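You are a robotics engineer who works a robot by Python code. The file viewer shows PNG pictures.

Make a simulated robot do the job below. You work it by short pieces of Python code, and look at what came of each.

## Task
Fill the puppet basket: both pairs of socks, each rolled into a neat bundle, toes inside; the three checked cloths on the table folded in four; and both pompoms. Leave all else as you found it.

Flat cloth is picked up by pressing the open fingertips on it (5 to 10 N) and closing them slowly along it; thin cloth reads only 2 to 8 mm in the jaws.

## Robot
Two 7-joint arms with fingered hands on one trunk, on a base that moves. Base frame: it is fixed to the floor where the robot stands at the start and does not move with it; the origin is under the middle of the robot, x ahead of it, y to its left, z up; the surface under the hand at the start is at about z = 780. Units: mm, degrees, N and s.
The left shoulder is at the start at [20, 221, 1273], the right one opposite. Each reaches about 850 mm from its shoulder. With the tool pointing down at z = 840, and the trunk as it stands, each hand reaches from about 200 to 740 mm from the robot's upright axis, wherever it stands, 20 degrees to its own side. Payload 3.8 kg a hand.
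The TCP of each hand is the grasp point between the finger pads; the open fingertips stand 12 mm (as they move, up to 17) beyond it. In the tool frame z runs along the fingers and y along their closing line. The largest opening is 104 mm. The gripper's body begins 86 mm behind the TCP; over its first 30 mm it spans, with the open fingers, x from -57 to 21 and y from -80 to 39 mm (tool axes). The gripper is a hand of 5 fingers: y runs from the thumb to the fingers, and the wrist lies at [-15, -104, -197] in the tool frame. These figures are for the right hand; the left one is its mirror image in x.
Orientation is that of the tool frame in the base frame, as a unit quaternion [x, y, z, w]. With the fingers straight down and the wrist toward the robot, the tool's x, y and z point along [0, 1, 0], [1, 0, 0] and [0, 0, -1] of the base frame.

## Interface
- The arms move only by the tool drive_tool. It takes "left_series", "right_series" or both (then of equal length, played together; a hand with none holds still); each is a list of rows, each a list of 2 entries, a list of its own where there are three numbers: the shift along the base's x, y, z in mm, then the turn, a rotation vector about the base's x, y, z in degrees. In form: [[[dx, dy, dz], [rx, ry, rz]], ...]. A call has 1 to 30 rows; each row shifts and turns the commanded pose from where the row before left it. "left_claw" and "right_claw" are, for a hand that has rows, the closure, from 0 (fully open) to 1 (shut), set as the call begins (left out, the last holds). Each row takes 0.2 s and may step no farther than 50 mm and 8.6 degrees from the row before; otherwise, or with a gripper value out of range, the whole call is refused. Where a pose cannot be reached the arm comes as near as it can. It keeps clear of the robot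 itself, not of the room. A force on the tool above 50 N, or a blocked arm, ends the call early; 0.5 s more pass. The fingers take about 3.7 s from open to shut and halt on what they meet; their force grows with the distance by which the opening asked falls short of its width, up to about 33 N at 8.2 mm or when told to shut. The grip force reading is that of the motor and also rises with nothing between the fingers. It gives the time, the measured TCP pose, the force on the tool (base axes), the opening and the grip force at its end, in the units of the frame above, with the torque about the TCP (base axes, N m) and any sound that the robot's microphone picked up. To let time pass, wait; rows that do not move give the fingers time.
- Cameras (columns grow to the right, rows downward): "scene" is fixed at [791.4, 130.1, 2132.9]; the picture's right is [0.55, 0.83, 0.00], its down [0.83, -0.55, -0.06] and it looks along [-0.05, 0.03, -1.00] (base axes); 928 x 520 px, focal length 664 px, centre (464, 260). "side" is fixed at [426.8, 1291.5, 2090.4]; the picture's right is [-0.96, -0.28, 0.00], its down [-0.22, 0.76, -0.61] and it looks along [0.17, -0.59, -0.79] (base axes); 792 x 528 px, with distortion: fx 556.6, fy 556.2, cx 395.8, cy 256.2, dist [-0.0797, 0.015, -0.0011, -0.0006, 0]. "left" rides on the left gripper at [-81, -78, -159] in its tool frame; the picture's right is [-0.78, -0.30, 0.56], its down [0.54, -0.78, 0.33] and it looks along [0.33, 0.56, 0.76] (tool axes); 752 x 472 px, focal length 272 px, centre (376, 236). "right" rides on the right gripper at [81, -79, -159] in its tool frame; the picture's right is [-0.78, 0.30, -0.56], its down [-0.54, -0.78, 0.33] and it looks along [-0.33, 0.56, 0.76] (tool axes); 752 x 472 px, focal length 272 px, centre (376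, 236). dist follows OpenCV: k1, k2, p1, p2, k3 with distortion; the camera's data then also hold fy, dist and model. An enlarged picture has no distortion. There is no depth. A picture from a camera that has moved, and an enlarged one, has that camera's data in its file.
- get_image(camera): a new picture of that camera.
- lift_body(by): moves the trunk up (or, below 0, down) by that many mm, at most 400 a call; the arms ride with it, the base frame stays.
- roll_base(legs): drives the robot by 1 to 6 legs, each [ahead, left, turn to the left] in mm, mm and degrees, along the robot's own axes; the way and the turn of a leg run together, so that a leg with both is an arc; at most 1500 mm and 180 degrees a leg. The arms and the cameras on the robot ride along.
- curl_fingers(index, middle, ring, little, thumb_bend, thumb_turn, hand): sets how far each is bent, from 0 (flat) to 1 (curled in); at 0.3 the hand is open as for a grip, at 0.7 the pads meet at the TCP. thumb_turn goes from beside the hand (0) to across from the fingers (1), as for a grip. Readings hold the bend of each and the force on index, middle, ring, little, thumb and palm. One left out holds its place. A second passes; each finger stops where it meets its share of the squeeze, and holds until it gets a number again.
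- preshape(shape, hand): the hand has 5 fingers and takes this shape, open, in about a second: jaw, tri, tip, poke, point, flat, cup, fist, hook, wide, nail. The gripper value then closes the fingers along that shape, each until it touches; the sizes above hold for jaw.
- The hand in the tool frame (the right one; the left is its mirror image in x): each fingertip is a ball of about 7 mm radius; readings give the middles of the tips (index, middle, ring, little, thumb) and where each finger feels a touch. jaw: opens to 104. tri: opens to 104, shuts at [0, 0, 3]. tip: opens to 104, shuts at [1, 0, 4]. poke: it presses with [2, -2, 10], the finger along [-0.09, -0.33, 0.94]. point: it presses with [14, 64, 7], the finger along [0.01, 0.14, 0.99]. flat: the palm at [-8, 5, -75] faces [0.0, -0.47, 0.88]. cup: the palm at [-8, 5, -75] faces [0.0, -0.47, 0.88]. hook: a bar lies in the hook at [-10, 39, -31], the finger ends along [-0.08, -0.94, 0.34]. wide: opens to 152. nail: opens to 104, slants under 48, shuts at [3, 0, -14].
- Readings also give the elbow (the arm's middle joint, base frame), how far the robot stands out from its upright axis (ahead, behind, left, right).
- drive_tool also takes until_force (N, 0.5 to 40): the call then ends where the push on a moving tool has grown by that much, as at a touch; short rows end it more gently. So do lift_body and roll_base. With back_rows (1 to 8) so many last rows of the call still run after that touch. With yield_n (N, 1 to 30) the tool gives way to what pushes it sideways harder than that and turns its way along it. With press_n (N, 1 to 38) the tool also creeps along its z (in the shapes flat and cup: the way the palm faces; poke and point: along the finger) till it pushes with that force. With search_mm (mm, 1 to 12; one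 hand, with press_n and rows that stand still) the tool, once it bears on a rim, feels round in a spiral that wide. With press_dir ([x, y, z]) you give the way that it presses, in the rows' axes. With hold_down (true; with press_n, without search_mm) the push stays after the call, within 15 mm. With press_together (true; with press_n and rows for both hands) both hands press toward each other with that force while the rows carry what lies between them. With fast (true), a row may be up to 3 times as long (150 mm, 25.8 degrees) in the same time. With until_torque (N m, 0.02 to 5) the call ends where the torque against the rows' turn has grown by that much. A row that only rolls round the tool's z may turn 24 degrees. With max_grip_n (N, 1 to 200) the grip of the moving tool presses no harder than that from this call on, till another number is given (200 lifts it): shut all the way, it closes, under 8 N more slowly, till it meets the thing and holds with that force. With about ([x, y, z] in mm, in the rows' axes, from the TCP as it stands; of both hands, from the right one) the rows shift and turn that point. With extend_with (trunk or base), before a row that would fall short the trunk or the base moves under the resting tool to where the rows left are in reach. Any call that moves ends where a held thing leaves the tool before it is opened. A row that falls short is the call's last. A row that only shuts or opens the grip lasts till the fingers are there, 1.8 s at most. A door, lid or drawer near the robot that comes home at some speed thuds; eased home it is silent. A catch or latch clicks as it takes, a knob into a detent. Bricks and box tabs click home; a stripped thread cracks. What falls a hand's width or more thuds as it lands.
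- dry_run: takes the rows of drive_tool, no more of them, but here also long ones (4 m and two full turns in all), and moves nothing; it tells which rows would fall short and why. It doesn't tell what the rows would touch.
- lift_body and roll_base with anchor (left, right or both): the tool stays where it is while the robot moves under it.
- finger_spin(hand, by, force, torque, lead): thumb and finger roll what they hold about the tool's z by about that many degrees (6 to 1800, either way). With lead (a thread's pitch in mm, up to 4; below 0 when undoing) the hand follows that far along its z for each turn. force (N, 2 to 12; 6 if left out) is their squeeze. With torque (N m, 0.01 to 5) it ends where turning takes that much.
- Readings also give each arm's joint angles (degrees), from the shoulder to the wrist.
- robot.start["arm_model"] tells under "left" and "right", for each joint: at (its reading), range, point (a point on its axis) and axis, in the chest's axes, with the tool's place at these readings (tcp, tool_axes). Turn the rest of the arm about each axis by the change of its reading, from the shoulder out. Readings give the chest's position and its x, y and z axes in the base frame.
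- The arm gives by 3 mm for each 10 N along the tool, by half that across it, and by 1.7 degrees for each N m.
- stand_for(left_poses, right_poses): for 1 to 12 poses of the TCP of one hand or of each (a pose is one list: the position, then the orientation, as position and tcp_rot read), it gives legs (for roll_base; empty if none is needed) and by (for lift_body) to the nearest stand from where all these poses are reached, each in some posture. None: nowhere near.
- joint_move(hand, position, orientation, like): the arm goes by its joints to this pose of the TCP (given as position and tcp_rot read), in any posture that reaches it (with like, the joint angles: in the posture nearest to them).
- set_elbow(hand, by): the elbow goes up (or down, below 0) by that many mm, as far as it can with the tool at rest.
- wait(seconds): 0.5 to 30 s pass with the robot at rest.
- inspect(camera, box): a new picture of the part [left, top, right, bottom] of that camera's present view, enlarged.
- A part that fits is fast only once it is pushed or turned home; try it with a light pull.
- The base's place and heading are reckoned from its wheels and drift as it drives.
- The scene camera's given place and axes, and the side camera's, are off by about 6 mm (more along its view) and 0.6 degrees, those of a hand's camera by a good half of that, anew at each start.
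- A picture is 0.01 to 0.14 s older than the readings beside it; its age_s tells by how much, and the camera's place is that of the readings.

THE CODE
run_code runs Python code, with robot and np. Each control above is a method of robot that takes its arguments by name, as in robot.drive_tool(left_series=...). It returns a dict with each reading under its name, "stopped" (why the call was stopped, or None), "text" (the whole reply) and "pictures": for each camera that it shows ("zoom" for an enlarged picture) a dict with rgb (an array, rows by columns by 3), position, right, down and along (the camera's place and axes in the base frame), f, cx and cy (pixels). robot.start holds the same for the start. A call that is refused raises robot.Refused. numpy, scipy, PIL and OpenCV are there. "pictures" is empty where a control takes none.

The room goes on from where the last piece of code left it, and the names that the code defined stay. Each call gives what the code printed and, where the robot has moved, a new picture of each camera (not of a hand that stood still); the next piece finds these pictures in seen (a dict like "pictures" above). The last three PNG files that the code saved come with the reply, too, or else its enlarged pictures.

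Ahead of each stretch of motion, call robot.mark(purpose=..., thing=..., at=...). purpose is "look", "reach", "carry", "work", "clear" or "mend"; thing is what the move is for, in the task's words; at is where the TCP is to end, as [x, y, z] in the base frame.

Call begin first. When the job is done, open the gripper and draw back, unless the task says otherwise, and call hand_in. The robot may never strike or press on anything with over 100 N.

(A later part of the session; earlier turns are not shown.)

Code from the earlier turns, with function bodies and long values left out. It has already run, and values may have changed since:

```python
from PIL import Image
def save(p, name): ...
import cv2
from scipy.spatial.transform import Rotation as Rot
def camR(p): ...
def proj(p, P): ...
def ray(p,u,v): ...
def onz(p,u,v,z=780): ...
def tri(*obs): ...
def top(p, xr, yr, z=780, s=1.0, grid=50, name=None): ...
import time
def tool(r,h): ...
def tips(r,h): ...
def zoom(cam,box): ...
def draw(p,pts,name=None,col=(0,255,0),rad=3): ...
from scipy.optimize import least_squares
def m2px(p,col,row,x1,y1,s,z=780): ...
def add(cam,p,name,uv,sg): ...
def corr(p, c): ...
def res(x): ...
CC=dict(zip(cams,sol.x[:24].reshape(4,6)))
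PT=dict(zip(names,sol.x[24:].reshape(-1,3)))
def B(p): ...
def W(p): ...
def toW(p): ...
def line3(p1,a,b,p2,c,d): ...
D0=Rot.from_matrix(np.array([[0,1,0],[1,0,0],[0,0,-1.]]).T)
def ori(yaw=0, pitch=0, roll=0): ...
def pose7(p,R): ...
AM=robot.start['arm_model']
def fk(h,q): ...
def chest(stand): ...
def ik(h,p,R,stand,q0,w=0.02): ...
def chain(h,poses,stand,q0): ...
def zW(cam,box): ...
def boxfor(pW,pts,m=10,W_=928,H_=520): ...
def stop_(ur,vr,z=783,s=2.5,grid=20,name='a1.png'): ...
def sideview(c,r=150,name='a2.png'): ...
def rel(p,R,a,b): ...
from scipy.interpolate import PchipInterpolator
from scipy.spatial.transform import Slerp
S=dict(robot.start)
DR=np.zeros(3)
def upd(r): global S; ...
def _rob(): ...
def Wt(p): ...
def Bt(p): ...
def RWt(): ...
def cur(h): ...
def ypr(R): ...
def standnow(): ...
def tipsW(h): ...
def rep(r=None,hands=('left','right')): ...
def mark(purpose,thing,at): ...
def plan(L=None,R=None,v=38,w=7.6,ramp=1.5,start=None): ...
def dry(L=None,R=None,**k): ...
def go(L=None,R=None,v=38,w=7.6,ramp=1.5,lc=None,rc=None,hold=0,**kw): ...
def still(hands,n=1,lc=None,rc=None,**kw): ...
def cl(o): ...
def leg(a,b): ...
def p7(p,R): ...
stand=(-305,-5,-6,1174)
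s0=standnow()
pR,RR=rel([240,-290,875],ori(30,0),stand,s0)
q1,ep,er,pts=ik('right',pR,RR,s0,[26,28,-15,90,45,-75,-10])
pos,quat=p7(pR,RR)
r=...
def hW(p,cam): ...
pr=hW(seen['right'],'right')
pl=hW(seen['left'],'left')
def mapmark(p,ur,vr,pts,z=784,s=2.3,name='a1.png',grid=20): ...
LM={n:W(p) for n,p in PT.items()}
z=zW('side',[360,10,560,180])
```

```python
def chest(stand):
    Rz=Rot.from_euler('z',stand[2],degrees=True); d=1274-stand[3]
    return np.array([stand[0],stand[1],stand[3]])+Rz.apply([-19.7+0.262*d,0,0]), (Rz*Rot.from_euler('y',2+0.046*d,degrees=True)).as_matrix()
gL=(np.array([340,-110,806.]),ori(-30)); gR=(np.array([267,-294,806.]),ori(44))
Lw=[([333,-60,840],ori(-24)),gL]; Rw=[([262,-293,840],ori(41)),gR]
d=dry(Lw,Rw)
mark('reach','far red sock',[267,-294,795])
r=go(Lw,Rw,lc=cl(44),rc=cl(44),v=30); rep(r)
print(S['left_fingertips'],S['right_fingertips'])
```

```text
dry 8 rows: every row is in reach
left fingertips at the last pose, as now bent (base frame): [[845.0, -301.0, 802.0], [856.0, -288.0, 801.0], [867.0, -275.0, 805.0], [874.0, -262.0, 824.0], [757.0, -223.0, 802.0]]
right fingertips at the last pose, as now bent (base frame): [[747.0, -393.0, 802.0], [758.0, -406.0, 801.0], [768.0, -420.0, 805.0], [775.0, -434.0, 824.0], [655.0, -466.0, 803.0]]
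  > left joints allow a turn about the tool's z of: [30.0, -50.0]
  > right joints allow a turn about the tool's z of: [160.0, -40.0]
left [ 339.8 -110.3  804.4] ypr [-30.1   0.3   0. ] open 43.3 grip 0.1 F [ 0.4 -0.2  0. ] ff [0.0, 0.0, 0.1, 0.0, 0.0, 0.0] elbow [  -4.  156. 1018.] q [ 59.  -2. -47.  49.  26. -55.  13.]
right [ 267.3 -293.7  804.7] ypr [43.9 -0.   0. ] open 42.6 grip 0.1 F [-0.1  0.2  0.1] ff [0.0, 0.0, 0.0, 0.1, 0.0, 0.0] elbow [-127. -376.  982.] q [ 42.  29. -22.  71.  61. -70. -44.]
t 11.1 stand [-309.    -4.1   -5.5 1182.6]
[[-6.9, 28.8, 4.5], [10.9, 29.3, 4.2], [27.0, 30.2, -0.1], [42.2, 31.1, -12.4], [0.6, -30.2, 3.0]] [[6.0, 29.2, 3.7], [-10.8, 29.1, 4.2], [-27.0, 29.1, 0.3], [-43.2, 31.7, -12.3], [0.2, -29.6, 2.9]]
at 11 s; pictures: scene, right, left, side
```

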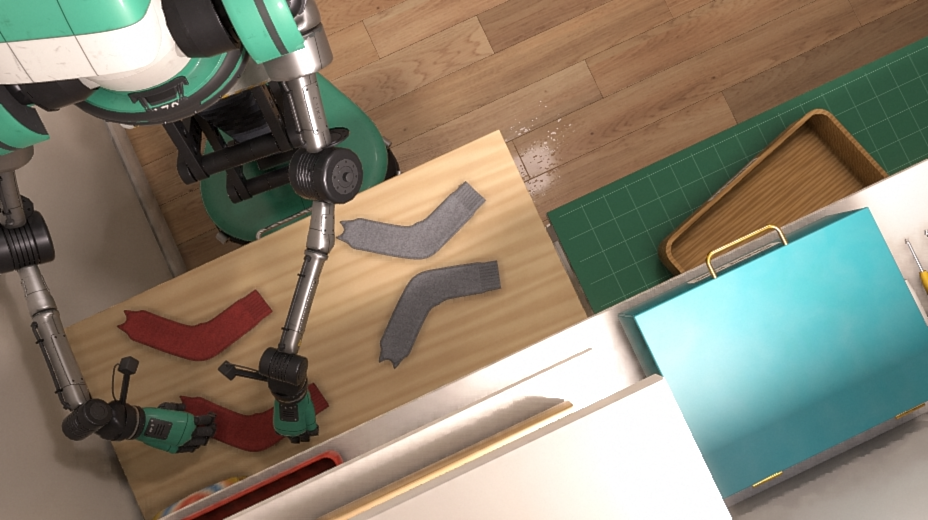

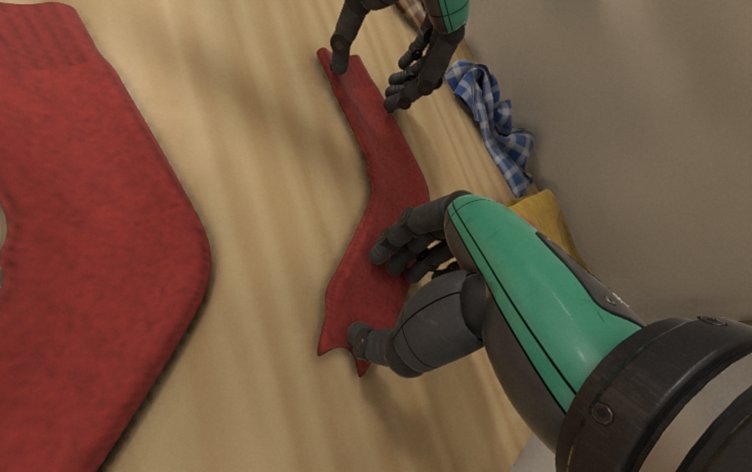

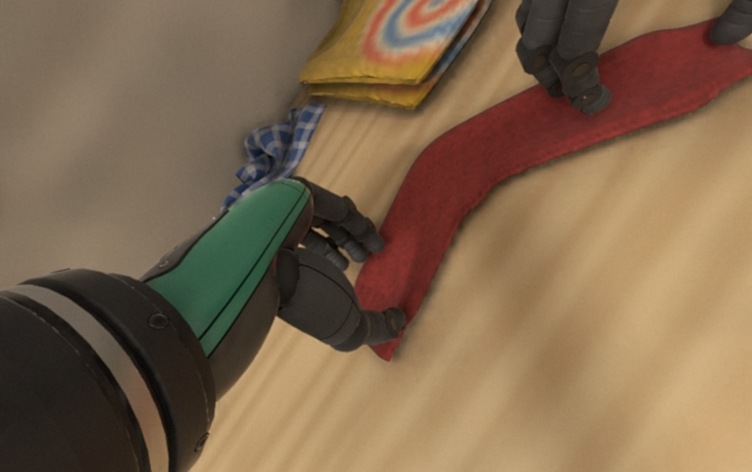

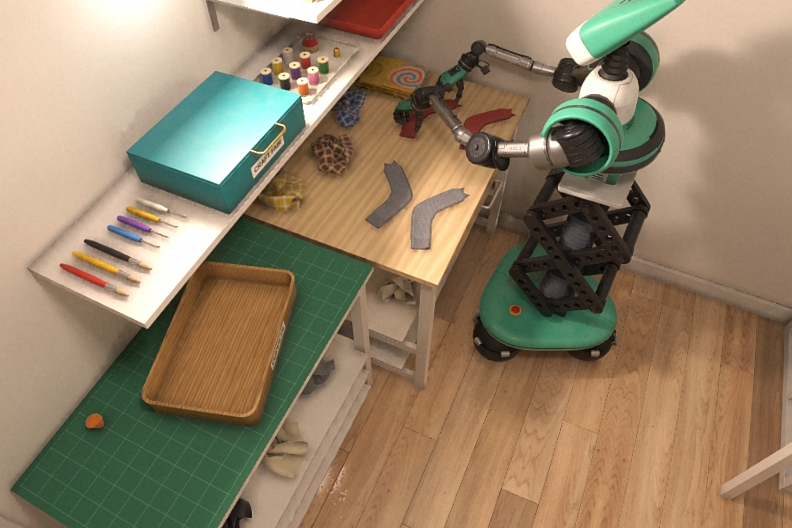

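```python
t0=time.time()
r=still(('left','right'),5,press_n=6); rep(r)
r=still(('left','right'),9,lc=1,rc=1,press_n=6); rep(r)
print(S['left_fingertips'],S['right_fingertips'],time.time()-t0)
def hz(cam,name,c=None,k=110):
    if c is None: c=(376,275)
    p=hW(zoom(cam,[c[0]-k*1.6,c[1]-k,c[0]+k*1.6,c[1]+k]),cam); save(p,name); return p
hz('right','a1.png'); hz('left','a2.png'); sideview([300,-200,790],200,'a3.png');
```

```text
> left joints allow a turn about the tool's z of: [30.0, -50.0]
  > right joints allow a turn about the tool's z of: [160.0, -40.0]
left [ 339.6 -109.6  792.4] ypr [-30.1   0.3   0. ] open 43.3 grip 0.0 F [ 0.1 -0.1  0.1] ff [0.0, 0.1, 0.1, 0.0, 0.1, 0.0] elbow [  -6.  153. 1017.] q [ 58.  -3. -47.  46.  26. -53.  12.]
right [ 267.4 -294.   794.3] ypr [43.9  0.2 -0.2] open 42.9 grip 0.1 F [-0.8 -0.   3.5] ff [0.0, 0.0, 0.0, 0.0, 0.1, 0.0] elbow [-127. -373.  980.] q [ 41.  28. -22.  69.  61. -69. -45.]
t 12.7 stand [-309.    -4.1   -5.5 1182.7]
  > left joints allow a turn about the tool's z of: [30.0, -50.0]
  > right joints allow a turn about the tool's z of: [160.0, -40.0]
left [ 339.4 -110.2  791.8] ypr [-30.1   0.4   0.1] open 0.0 grip 33.0 F [0.2 0.3 6. ] ff [0.0, 0.1, 0.0, 0.0, 0.0, 0.0] elbow [  -6.  152. 1017.] q [ 58.  -3. -47.  46.  26. -52.  12.]
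right [ 267.1 -293.3  794.2] ypr [43.9  0.3 -0.1] open 0.0 grip 33.0 F [0.5 1.3 6. ] ff [0.0, 0.0, 0.0, 0.1, 0.0, 0.0] elbow [-127. -373.  980.] q [ 41.  28. -22.  69.  61. -68. -45.]
t 16.8 stand [-309.    -4.1   -5.5 1182.7]
[[-5.7, 4.0, 5.5], [10.5, 4.3, 3.7], [26.6, -0.6, 0.9], [42.3, 0.7, -12.1], [1.1, -7.4, 2.7]] [[6.3, 3.1, 4.2], [-12.1, 3.2, 3.0], [-28.0, -0.4, 0.8], [-44.0, 1.3, -11.6], [-2.6, -6.5, 3.0]] 66.01096439361572
at 17 s; pictures: scene, right, left, side, a1.png, a2.png, a3.png
```

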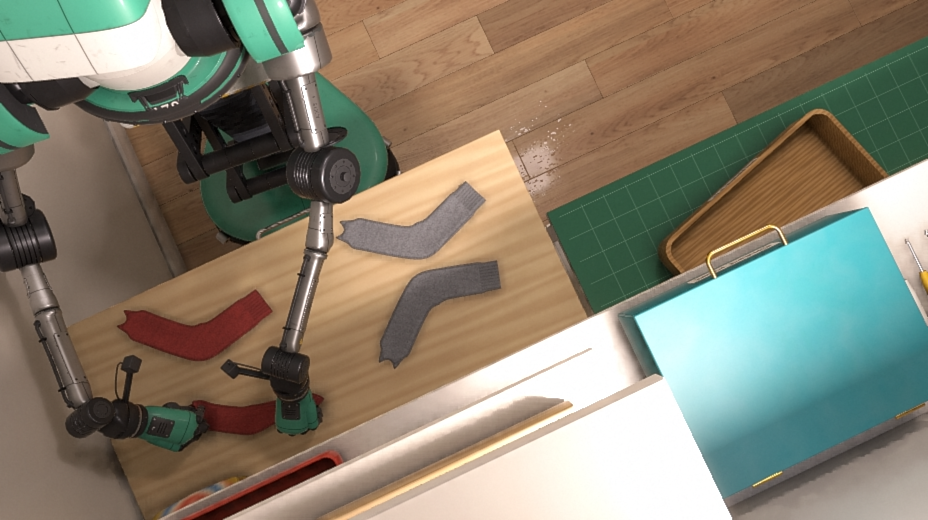

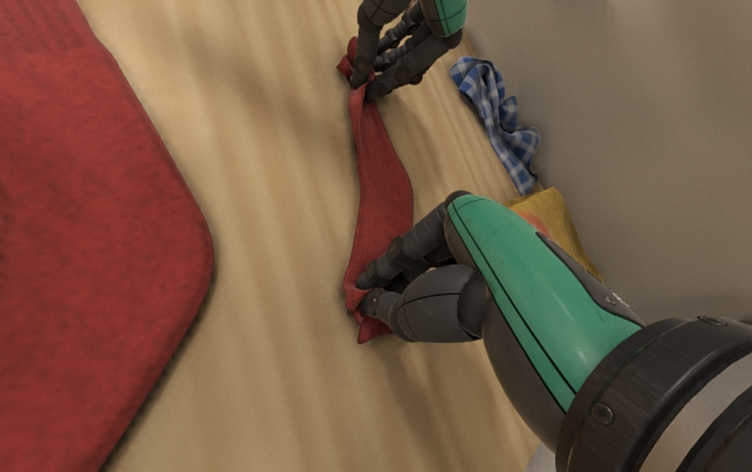

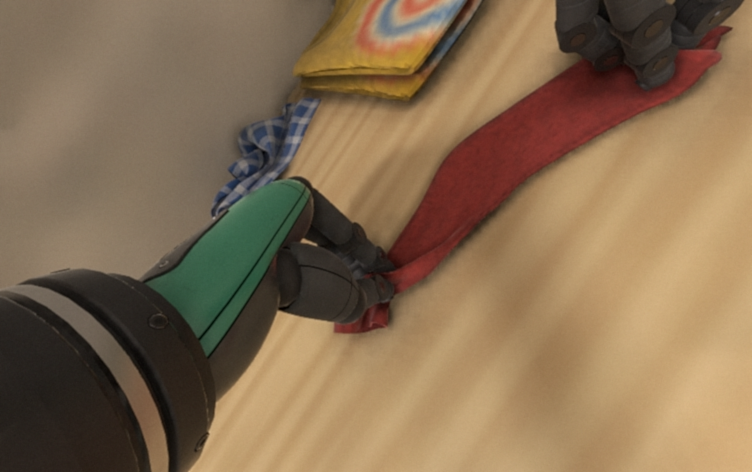

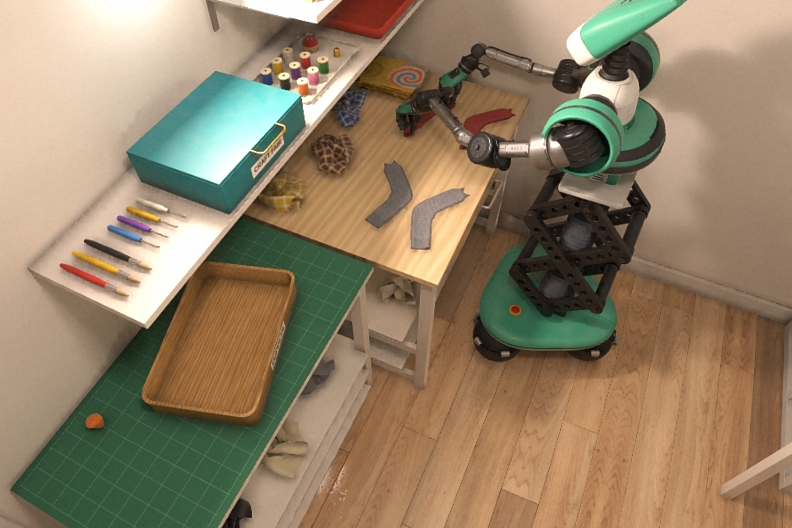

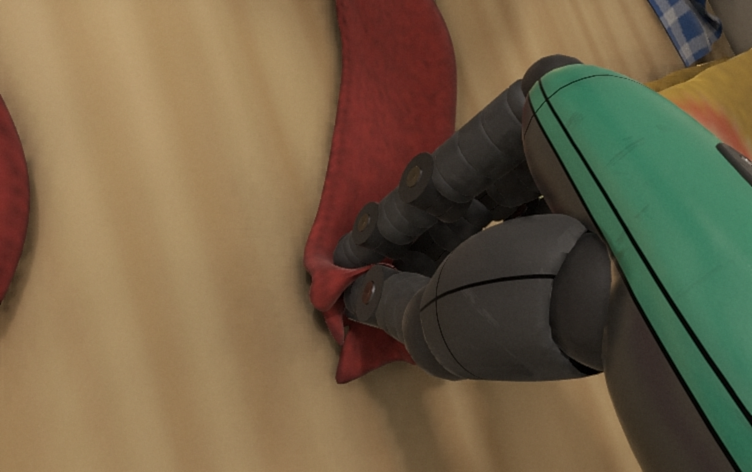

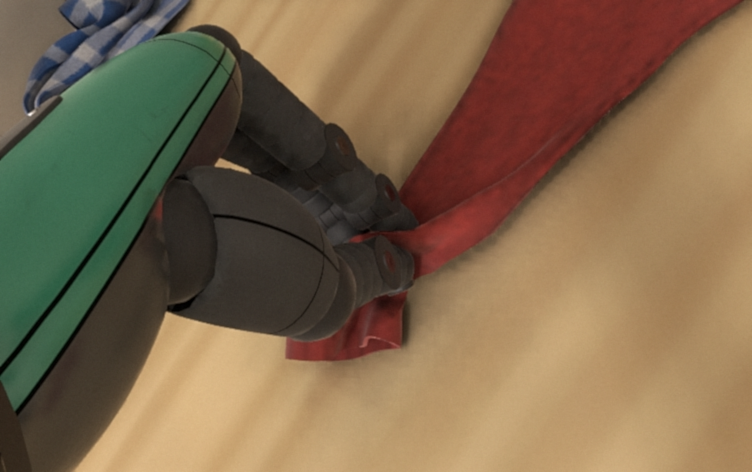

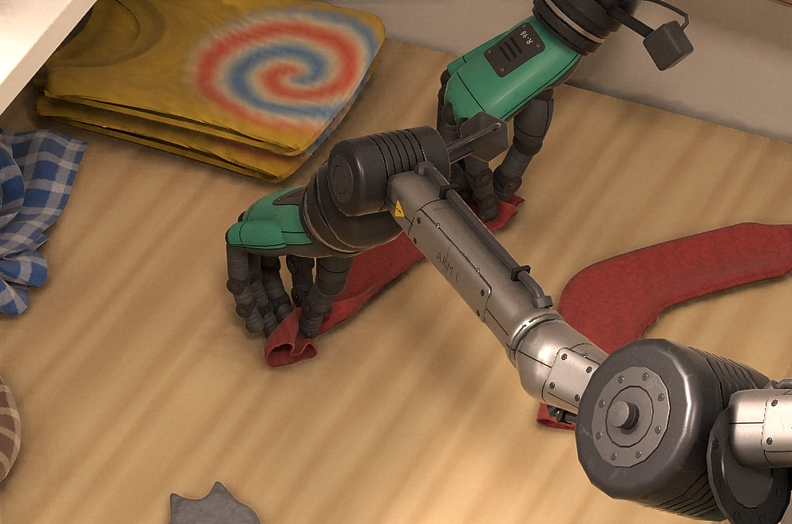

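```python
Lw=[([322,-118,835],ori(-30)),([230,-132,852],ori(-28)),([140,-145,835],ori(-26))]
Rw=[([262,-287,835],ori(44)),([178,-297,852],ori(46)),([92,-308,835],ori(48))]
d=dry(Lw,Rw)
mark('carry','far red sock onto the near red sock',[78,-309,800])
r=go(Lw,Rw,v=26); rep(r)
hz('right','a1.png',(330,230),170); hz('left','a2.png',(450,230),170); sideview([130,-220,790],200,'a3.png');
```

```text
dry 8 rows: every row is in reach
left fingertips at the last pose, as now bent (base frame): [[600.0, -272.0, 826.0], [609.0, -258.0, 827.0], [616.0, -242.0, 830.0], [625.0, -231.0, 843.0], [595.0, -259.0, 828.0]]
right fingertips at the last pose, as now bent (base frame): [[526.0, -413.0, 828.0], [538.0, -428.0, 829.0], [546.0, -442.0, 832.0], [556.0, -453.0, 843.0], [524.0, -426.0, 829.0]]
STOPPED: stopped in row 9 (right hand): the arm was blocked; the commanded pose is now the measured one
STOPPED: stopped in row 9 (right hand): the arm was blocked; the commanded pose is now the measured one
  > left joints allow a turn about the tool's z of: [90.0, -70.0]
  > right joints allow a turn about the tool's z of: [160.0, -150.0]
  > the right forearm leant on something, up to 29 N
  > stops so far: 1
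  > stopped in row 9 (right hand): the arm was blocked; the commanded pose is now the measured one
left [ 228.7 -132.1  847.5] ypr [-28.1  -0.1  -0.1] open 0.0 grip 33.1 F [0. 0. 0.] ff [0.0, 0.0, 0.0, 0.0, 0.0, 0.0] elbow [-31. 201. 977.] q [ 49.   6. -54.  85.  19. -74.  32.]
right [ 178.5 -296.8  848.4] ypr [46.  -0.1 -0.1] open 0.0 grip 32.8 F [ 0.1  0.  -0.3] ff [0.0, 0.1, 0.0, 0.0, 0.0, 0.1] elbow [-203. -423.  976.] q [ 26.  41. -14.  98.  66. -76. -35.]
t 20.3 stand [-309.    -4.1   -5.5 1182.9]
at 21 s; pictures: scene, right, left, side, a1.png, a2.png, a3.png
```

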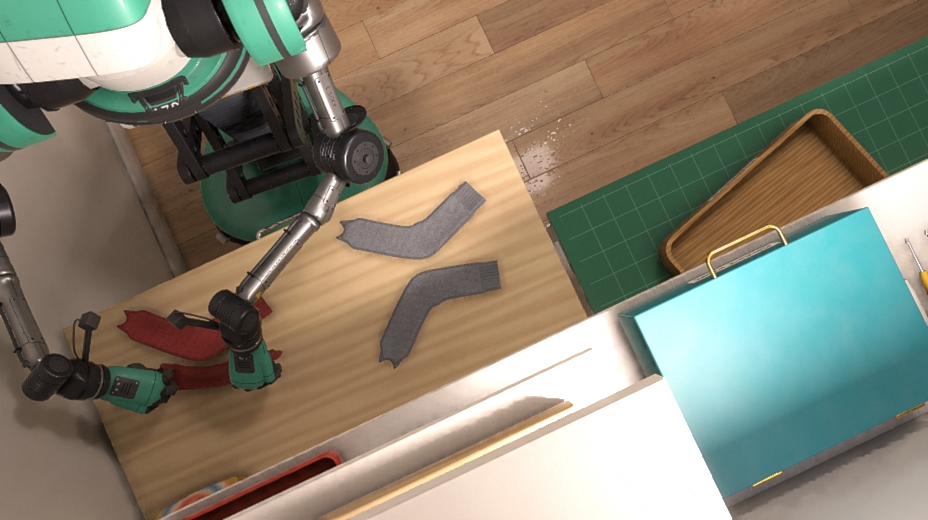

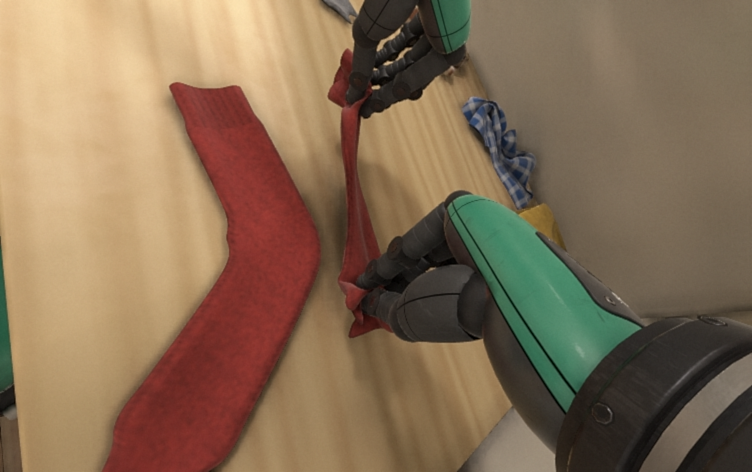

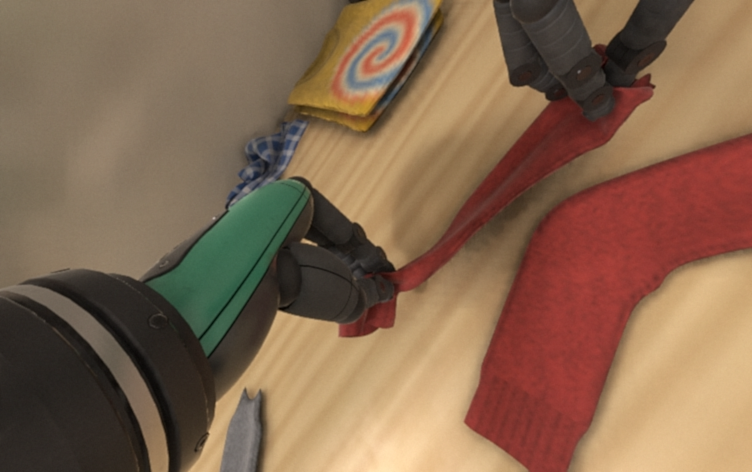

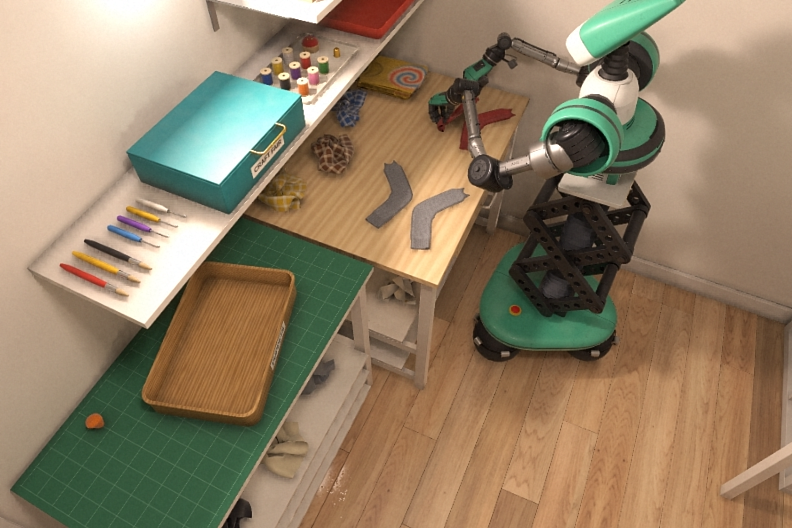

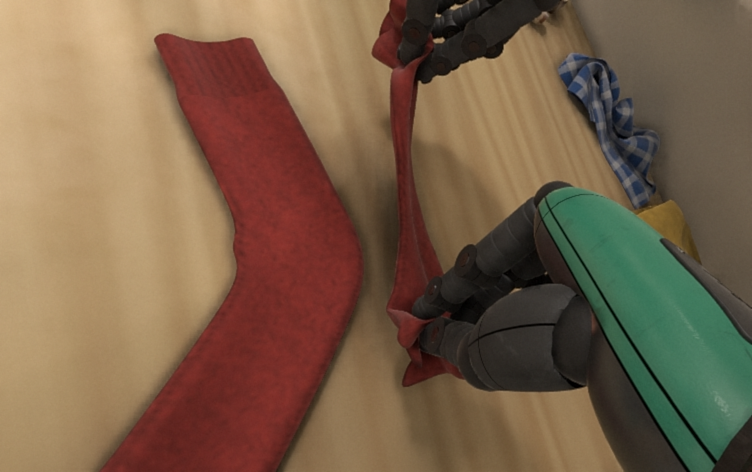

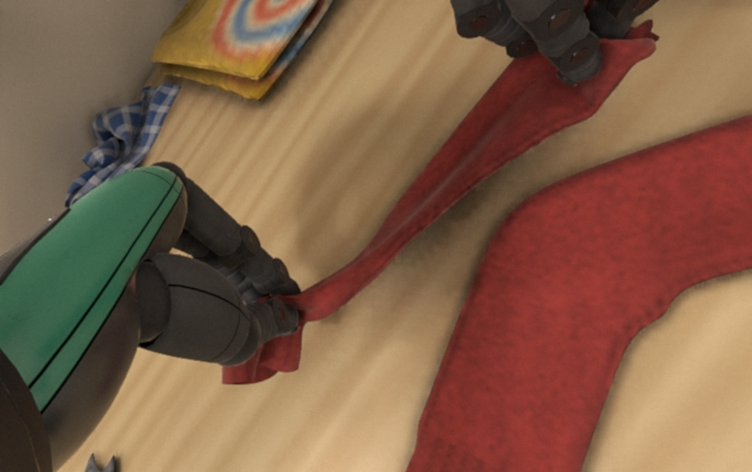

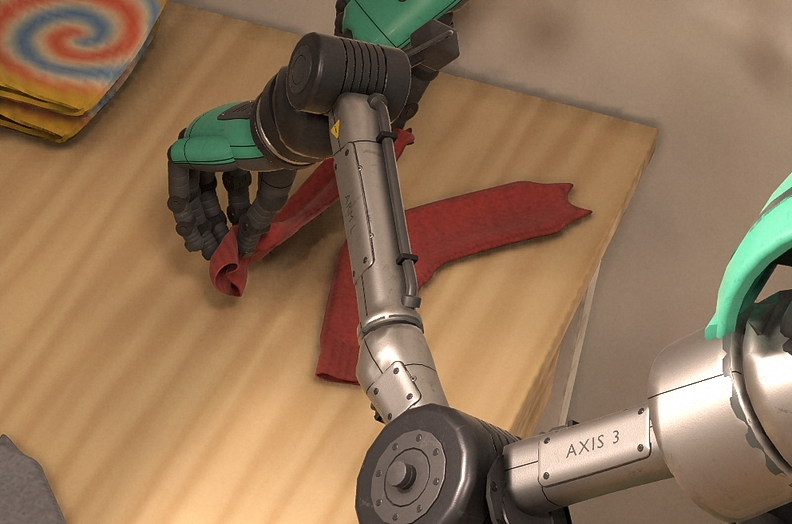

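```python
def sim(h,rows,stand=None,q=None,start=None):
    stand=stand or standnow(); q=np.array(S[h+'_joint angles'] if q is None else q,float); p,R=start or cur(h); out=[]
    for dp,dr in rows:
        p=p+RWt().apply(dp); R=Rot.from_rotvec(np.radians(RWt().apply(dr)))*R
        q,ep,er,pts=ik(h,p,R,stand,q)
        cam=p+R.apply([81 if h=='right' else -81,-79,-159])
        out.append(np.r_[q,ep,er,pts[3],pts[5],cam])
    return np.array(out)
def check(L=None,R=None,stand=None,q={},start=None,**k):
    rows=plan(L,R,start=start,**k); ok=True
    for h,x in rows.items():
        o=sim(h,x,stand,q.get(h),start[h] if start else None); E,Wr,C=o[:,9:12],o[:,12:15],o[:,15:18]
        shelf=((Wr[:,0]>376-70)&(Wr[:,2]>1180-80)&(Wr[:,1]<1150)).any()
        print(h,len(x),'rows err',o[:,7].max().round(1),o[:,8].max().round(1),'elbow v min',E[:,1].min().round(),'z min',E[:,2].min().round(),'wrist v min',Wr[:,1].min().round(),'z min',Wr[:,2].min().round(),'cam z min',C[:,2].min().round(),'SHELF!' if shelf else '','\n   q min',o[:,:7].min(0).round(),'max',o[:,:7].max(0).round(),'end',o[-1,:7].round())
        ok&=E[:,1].min()>-400 and Wr[:,1].min()>-432 and not shelf
    return ok
def ik_elbow(h,p,R,stand,q0,ez):
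    c,Rc=chest(stand); pt=Rc.T@(np.array(p,float)-c); Rt=Rc.T@R.as_matrix(); rg=np.array(AM[h]['range'])
    def f(q):
        a,Ra,pts=fk(h,q); return np.r_[a-pt,3*np.degrees(Rot.from_matrix(Ra@Rt.T).as_rotvec()),0.3*((Rc@pts[3]+c)[2]-ez),0.005*(q-q0)]
    s=least_squares(f,np.clip(q0,rg[:,0]+2.1,rg[:,1]-2.1),bounds=(rg[:,0]+2,rg[:,1]-2)); return s.x,(Rc@fk(h,s.x)[2][3]+c).round()
p,R=cur('right'); q=np.array(S['right_joint angles'])
print('model now',ik('right',p,R,standnow(),q)[3][3].round())
Rw=[([92,-305,835],ori(48)),([80,-306,800],ori(48))]
for stn in [standnow(),(-320,70,0,1183),(-320,70,0,1260)]:
  for ez in(975,920,895):
    q2,e=ik_elbow('right',p,R,stn,q,ez+(stn[3]-1183)); print(np.round(stn),q2.round(),e); check(None,Rw,stand=stn,q={'right':q2})
```

```text
model now [-202. -423.  976.]
[-309.   -4.   -6. 1183.] [ 26.  41. -14.  98.  65. -76. -35.] [-202. -422.  975.]
right 5 rows err 0.0 0.0 elbow v min -442.0 z min 973.0 wrist v min -394.0 z min 997.0 cam z min 959.0  
   q min [ -1.  42. -12. 102.  66. -75. -40.] max [ 22.  47.  -0. 114.  70. -68. -34.] end [ -1.  46.  -1. 113.  68. -68. -40.]
[-309.   -4.   -6. 1183.] [ 24.  15.   7.  98.  43. -95. -48.] [-180. -316.  920.]
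right 5 rows err 0.0 0.0 elbow v min -317.0 z min 896.0 wrist v min -394.0 z min 997.0 cam z min 959.0  
   q min [  3.  14.   9. 102.  44. -98. -55.] max [ 21.  15.  16. 114.  48. -93. -48.] end [  3.  14.  16. 113.  48. -93. -55.]
[-309.   -4.   -6. 1183.] [  26.    5.   14.   99.   34. -100.  -55.] [-167. -274.  915.]
right 5 rows err 0.0 0.0 elbow v min -274.0 z min 888.0 wrist v min -394.0 z min 997.0 cam z min 959.0  
   q min [   7.    3.   15.  102.   35. -105.  -62.] max [  23.    5.   21.  114.   39. -100.  -55.] end [   7.    3.   21.  113.   39. -100.  -62.]
[-320   70    0 1183] [ 18.  42.   5.  92.  69. -81. -47.] [-203. -349.  975.]
right 5 rows err 0.0 0.0 elbow v min -354.0 z min 956.0 wrist v min -394.0 z min 997.0 cam z min 959.0  
   q min [ -7.  38.   7.  95.  70. -82. -54.] max [ 14.  43.  21. 106.  72. -79. -47.] end [ -7.  38.  20. 105.  71. -79. -54.]
[-320   70    0 1183] [  28.   12.   28.   92.   37. -103.  -63.] [-148. -227.  926.]
right 5 rows err 0.0 0.0 elbow v min -226.0 z min 895.0 wrist v min -394.0 z min 997.0 cam z min 959.0  
   q min [  11.    8.   29.   95.   38. -109.  -71.] max [  25.   12.   37.  106.   42. -105.  -64.] end [  11.    8.   37.  105.   42. -105.  -71.]
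[-320   70    0 1183] [  27.   12.   28.   93.   37. -103.  -63.] [-150. -225.  925.]
right 5 rows err 0.0 0.0 elbow v min -225.0 z min 895.0 wrist v min -394.0 z min 997.0 cam z min 959.0  
   q min [  11.    8.   29.   95.   38. -109.  -71.] max [  25.   12.   37.  106.   42. -105.  -64.] end [  11.    8.   37.  105.   42. -105.  -71.]
[-320   70    0 1260] [ 18.  41.  -5.  78.  70. -70. -54.] [-210. -341. 1052.]
right 5 rows err 0.0 0.0 elbow v min -359.0 z min 1043.0 wrist v min -394.0 z min 997.0 cam z min 959.0  
   q min [ -7.  42.  -3.  82.  71. -69. -60.] max [ 14.  45.   7.  94.  75. -65. -54.] end [ -7.  42.   6.  91.  75. -65. -60.]
[-320   70    0 1260] [ 24.  11.  27.  78.  36. -91. -71.] [-169. -222. 1004.]
right 5 rows err 0.0 0.0 elbow v min -221.0 z min 974.0 wrist v min -394.0 z min 997.0 cam z min 959.0  
   q min [  7.   8.  28.  82.  36. -97. -78.] max [ 21.  11.  34.  94.  41. -93. -71.] end [  7.   8.  34.  91.  41. -93. -78.]
[-320   70    0 1260] [ 23.  11.  27.  79.  35. -91. -71.] [-171. -221. 1002.]
right 5 rows err 0.0 0.0 elbow v min -221.0 z min 974.0 wrist v min -394.0 z min 997.0 cam z min 959.0  
   q min [  7.   8.  28.  82.  36. -97. -78.] max [ 21.  11.  34.  94.  41. -93. -71.] end [  7.   8.  34.  91.  41. -93. -78.]
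at 21 s; pictures: none, as the robot has not moved
```

```python
mark('mend','right elbow off the wall',cur('right')[0])
r=upd(robot.set_elbow(hand='right',by=-45)); rep(r,('right',))
Lw=[([185,-142,855],ori(-28)),([152,-146,832],ori(-27)),([126,-146,804],ori(-26))]
Rw=[([137,-303,855],ori(47)),([104,-306,832],ori(48)),([78,-308,806],ori(48))]
if check(Lw,Rw,v=18):
    mark('carry','far red sock onto the near red sock',[78,-308,806])
    r=go(Lw,Rw,v=18); rep(r)
    hz('right','a1.png',(370,230),170); hz('left','a2.png',(450,230),170); stop_((-20,260),(-420,-20),s=2.5,name='a3.png');
```

```text
> stops so far: 1
right [ 178.2 -297.2  848.5] ypr [46.  -0.1  0.2] open 0.0 grip 33.1 F [0.1 0.1 0. ] ff [0.1, 0.1, 0.0, 0.1, 0.1, 0.0] elbow [-190. -356.  932.] q [ 23.  24.   1.  98.  52. -89. -43.]
t 21.9 stand [-309.    -4.1   -5.5 1182.4]
left 9 rows err 0.0 0.0 elbow v min 201.0 z min 937.0 wrist v min -87.0 z min 1001.0 cam z min 963.0  
   q min [ 38.   7. -62.  86.   7. -81.  33.] max [ 49.   9. -54.  99.  19. -75.  45.] end [ 38.   9. -62.  99.   7. -79.  45.]
right 9 rows err 0.0 0.0 elbow v min -363.0 z min 913.0 wrist v min -396.0 z min 1003.0 cam z min 965.0  
   q min [  1.  24.   1.  99.  52. -91. -49.] max [ 23.  26.  11. 114.  56. -87. -42.] end [  1.  25.  11. 114.  56. -87. -49.]
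  > left joints allow a turn about the tool's z of: [140.0, -60.0]
  > right joints allow a turn about the tool's z of: [80.0, -170.0]
  > stops so far: 1
left [ 125.5 -146.4  804.7] ypr [-26.4  -0.    0. ] open 0.0 grip 32.6 F [ 0.4 -0.2  0.1] ff [0.1, 0.1, 0.0, 0.0, 0.0, 0.1] elbow [-76. 216. 938.] q [ 38.   9. -62.  99.   7. -79.  45.]
right [  77.7 -307.8  806.3] ypr [47.8  0.1 -0.2] open 0.0 grip 32.7 F [ 0.4  0.1 -0.2] ff [0.1, 0.1, 0.0, 0.0, 0.0, 0.0] elbow [-297. -355.  915.] q [  0.  25.  11. 114.  56. -86. -48.]
t 24.1 stand [-309.    -4.1   -5.5 1183.1]
at 24 s; pictures: scene, right, left, side, a1.png, a2.png, a3.png
```

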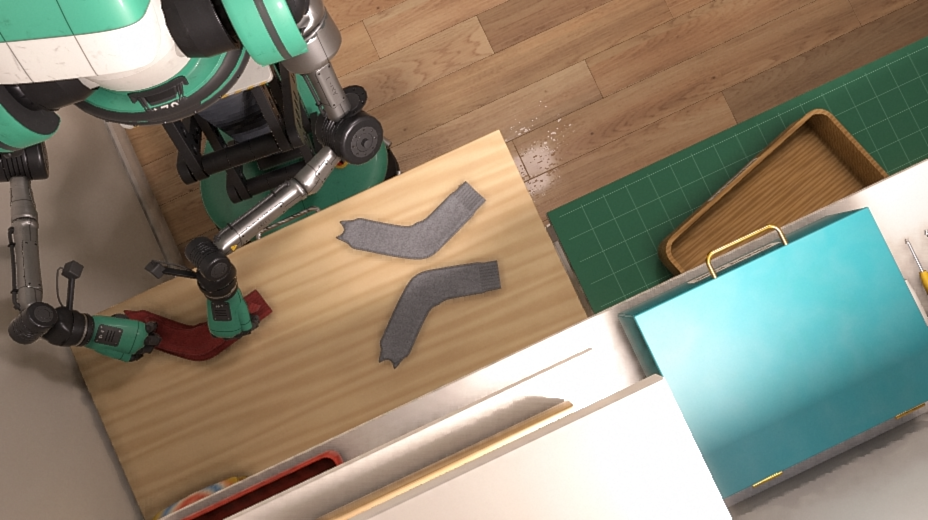

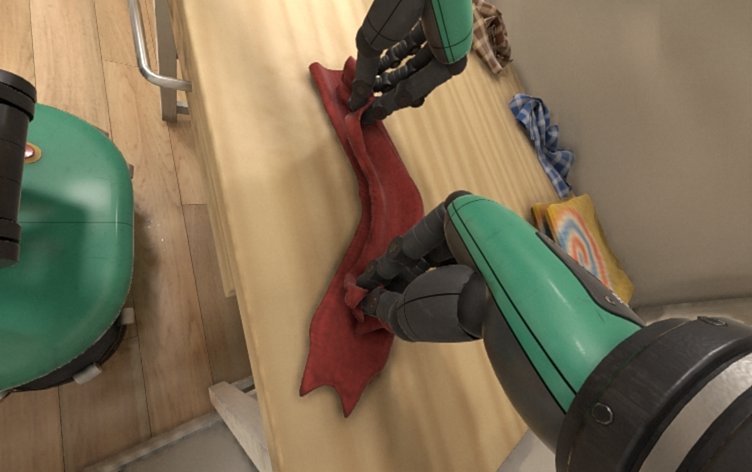

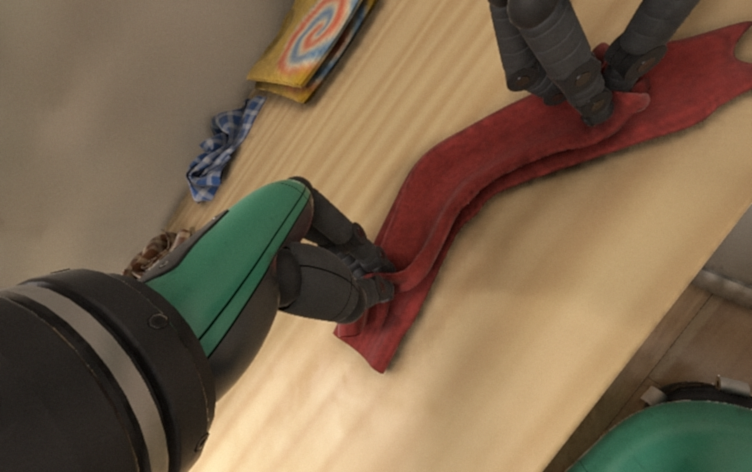

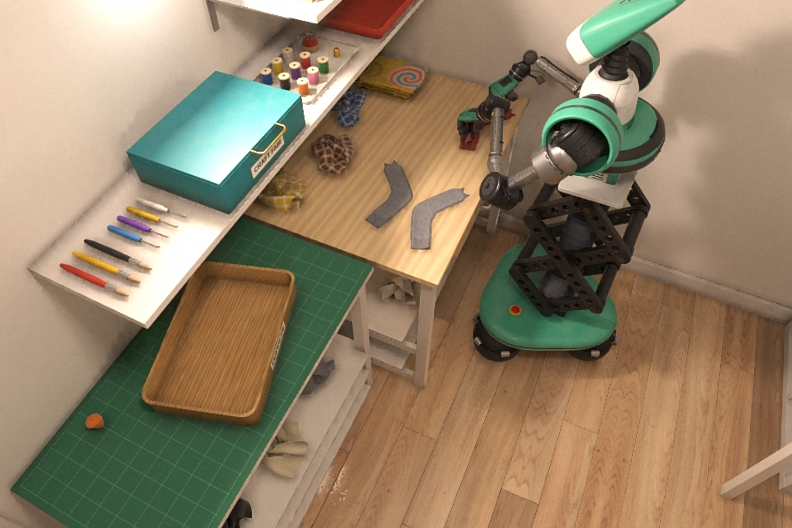

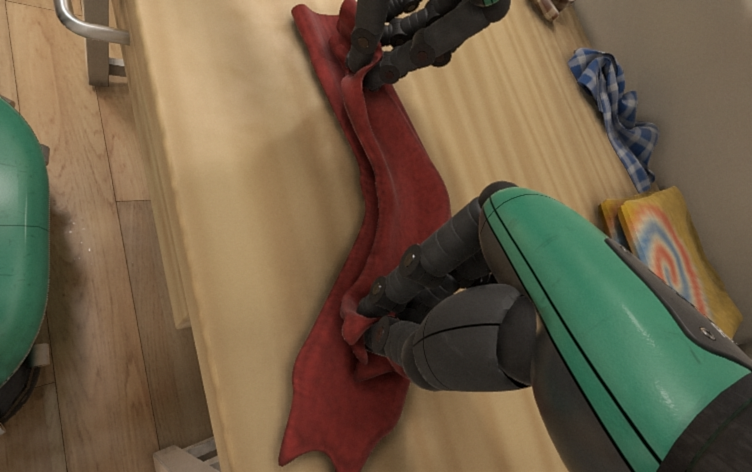

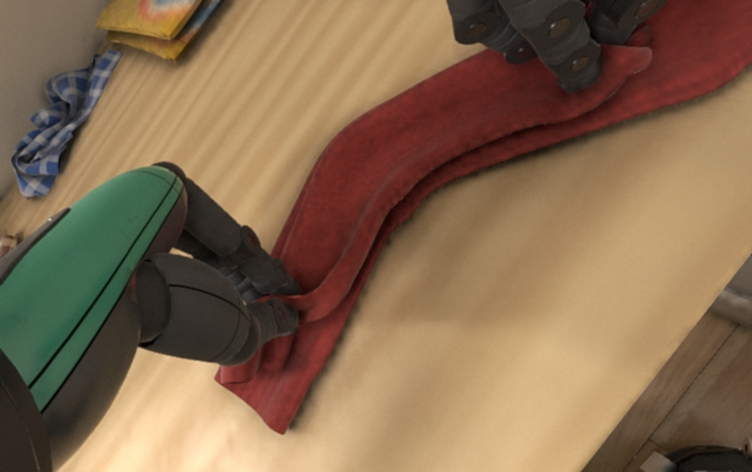

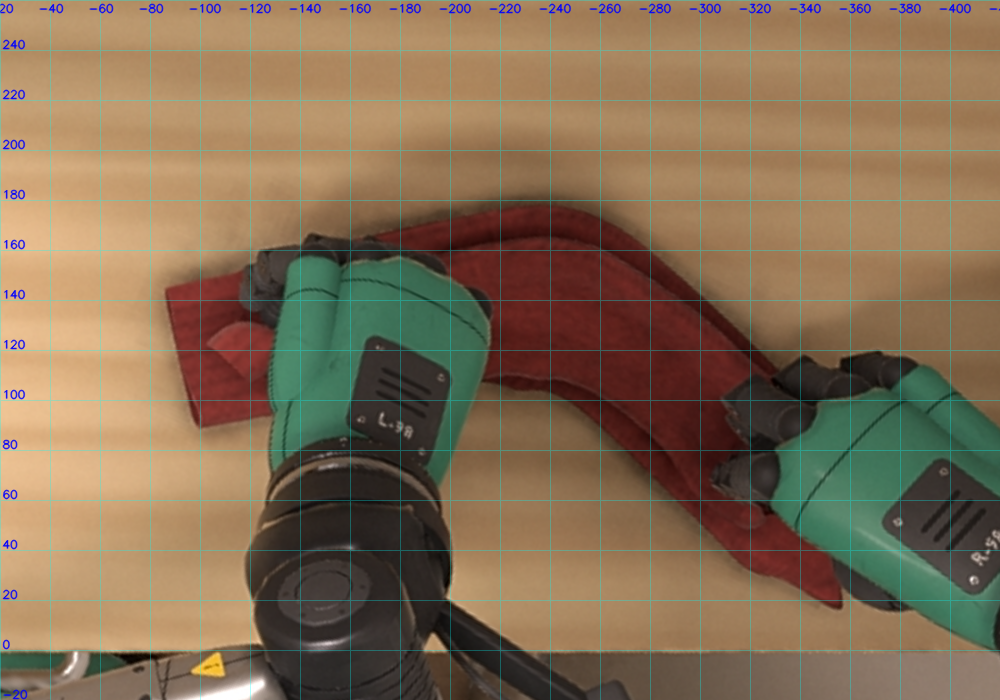

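```python
rep()
mark('clear','upper red sock',[63,-325,799])
Lw=[([125.5,-145,798],ori(-26)),([124,-136,797],ori(-26))]
Rw=[([76,-310,800],ori(48)),([62,-325,799],ori(48))]
r=go(Lw,Rw,v=[4,3.4],ramp=0.5,lc=cl(46),rc=cl(46)); rep(r)
hz('right','a1.png',(370,300),130); hz('left','a2.png',(420,270),130); sideview([110,-220,790],170,'a3.png');
```

```text
left [ 125.5 -146.4  804.7] ypr [-26.4  -0.    0. ] open 0.0 grip 32.6 F [ 0.4 -0.2  0.1] ff [0.1, 0.1, 0.0, 0.0, 0.0, 0.1] elbow [-76. 216. 938.] q [ 38.   9. -62.  99.   7. -79.  45.]
right [  77.7 -307.8  806.3] ypr [47.8  0.1 -0.2] open 0.0 grip 32.7 F [ 0.4  0.1 -0.2] ff [0.1, 0.1, 0.0, 0.0, 0.0, 0.0] elbow [-297. -355.  915.] q [  0.  25.  11. 114.  56. -86. -48.]
t 24.1 stand [-309.    -4.1   -5.5 1183.1]
  > left joints allow a turn about the tool's z of: [150.0, -60.0]
  > right joints allow a turn about the tool's z of: [80.0, -160.0]
  > stops so far: 1
left [ 123.9 -135.5  797. ] ypr [-25.9  -0.    0. ] open 46.4 grip 0.0 F [ 0.1 -0.3  0. ] ff [0.0, 0.1, 0.1, 0.1, 0.0, 0.0] elbow [-81. 226. 935.] q [ 37.  11. -62. 100.   7. -78.  45.]
right [  61.7 -325.3  799.5] ypr [48.3 -0.1  0.3] open 46.4 grip 0.1 F [ 0.   0.  -0.1] ff [0.0, 0.0, 0.1, 0.1, 0.0, 0.0] elbow [-310. -359.  918.] q [ -3.  26.  14. 114.  58. -86. -51.]
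t 26.4 stand [-309.    -4.1   -5.5 1183.1]
at 26 s; pictures: scene, right, left, side, a1.png, a2.png, a3.png
```

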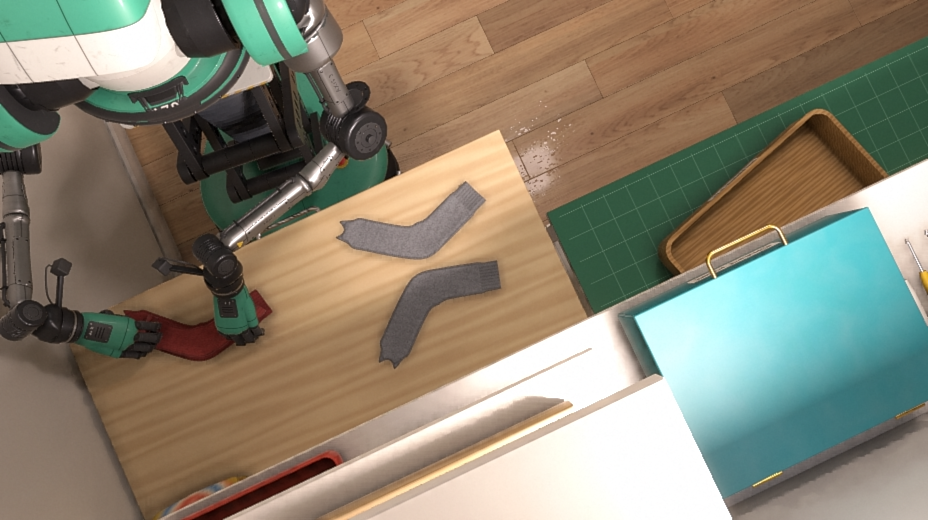

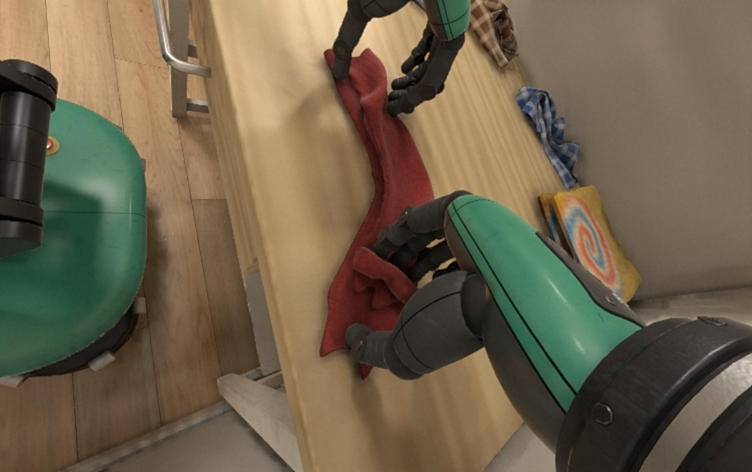

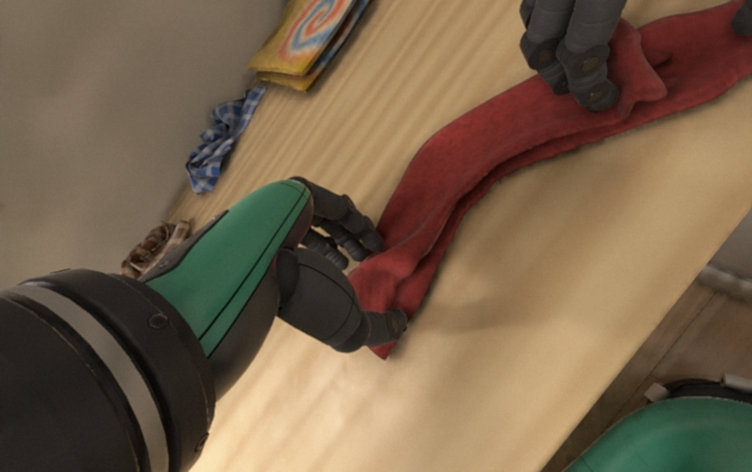

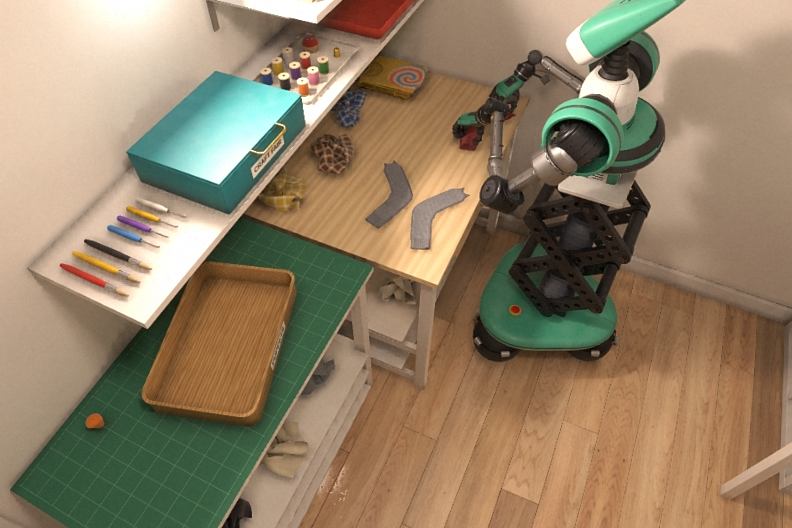

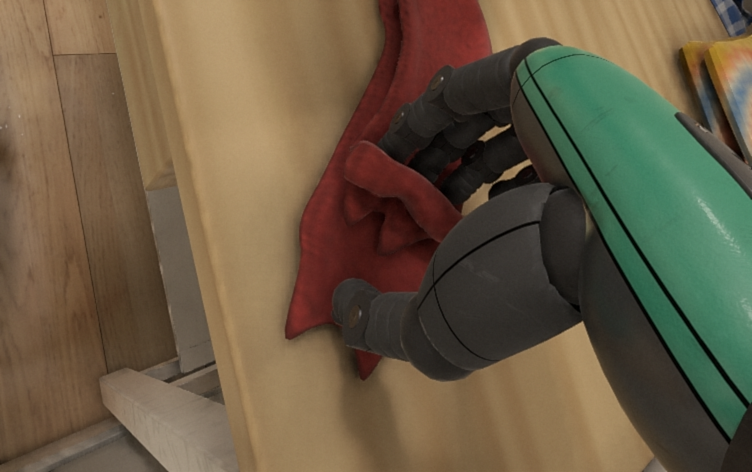

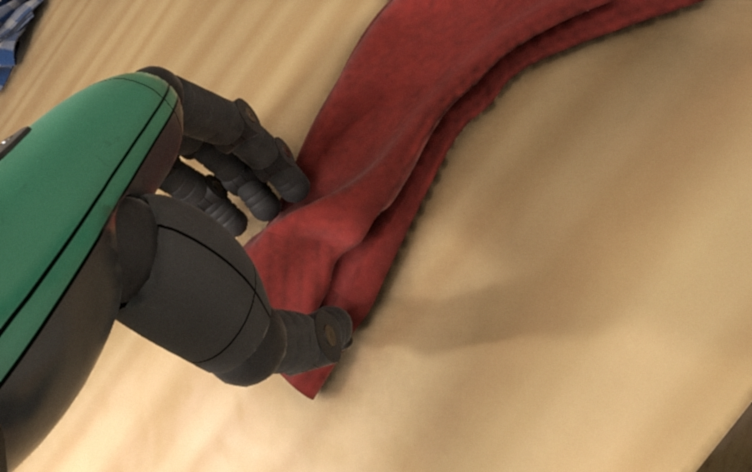

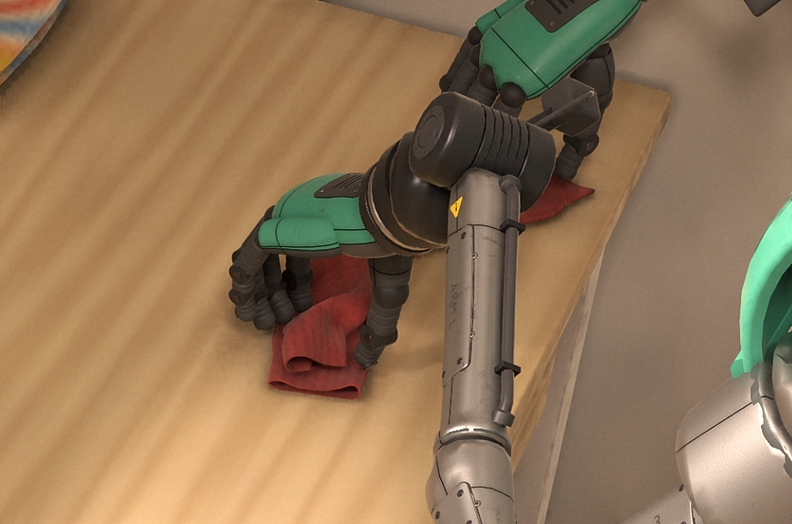

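```python
pr=hW(zoom('right',[230,180,500,420]),'right')
mapmark(pr,(0,140),(-400,-260),tipsW('right'),z=785,s=6,name='a1.png',grid=10)
pl=hW(zoom('left',[520,0,752,150]),'left'); save(pl,'a2.png')
pl2=hW(seen['left'],'left'); mapmark(pl2,(0,220),(-400,-60),tipsW('right'),z=787,s=3,name='a3.png')
print(tipsW('right').round(1)); print(tipsW('left').round(1))
```

```text
[[  77.4 -298.3  796.2]
 [  89.9 -310.2  795.8]
 [ 102.9 -321.5  799.4]
 [ 115.4 -328.7  811.5]
 [  40.9 -348.9  796.9]]
[[ 148.8 -154.1  792.5]
 [ 155.8 -138.6  792.7]
 [ 163.8 -123.1  796. ]
 [ 171.7 -111.1  810. ]
 [  96.1 -121.6  793.9]]
at 26 s; pictures: a1.png, a2.png, a3.png
```

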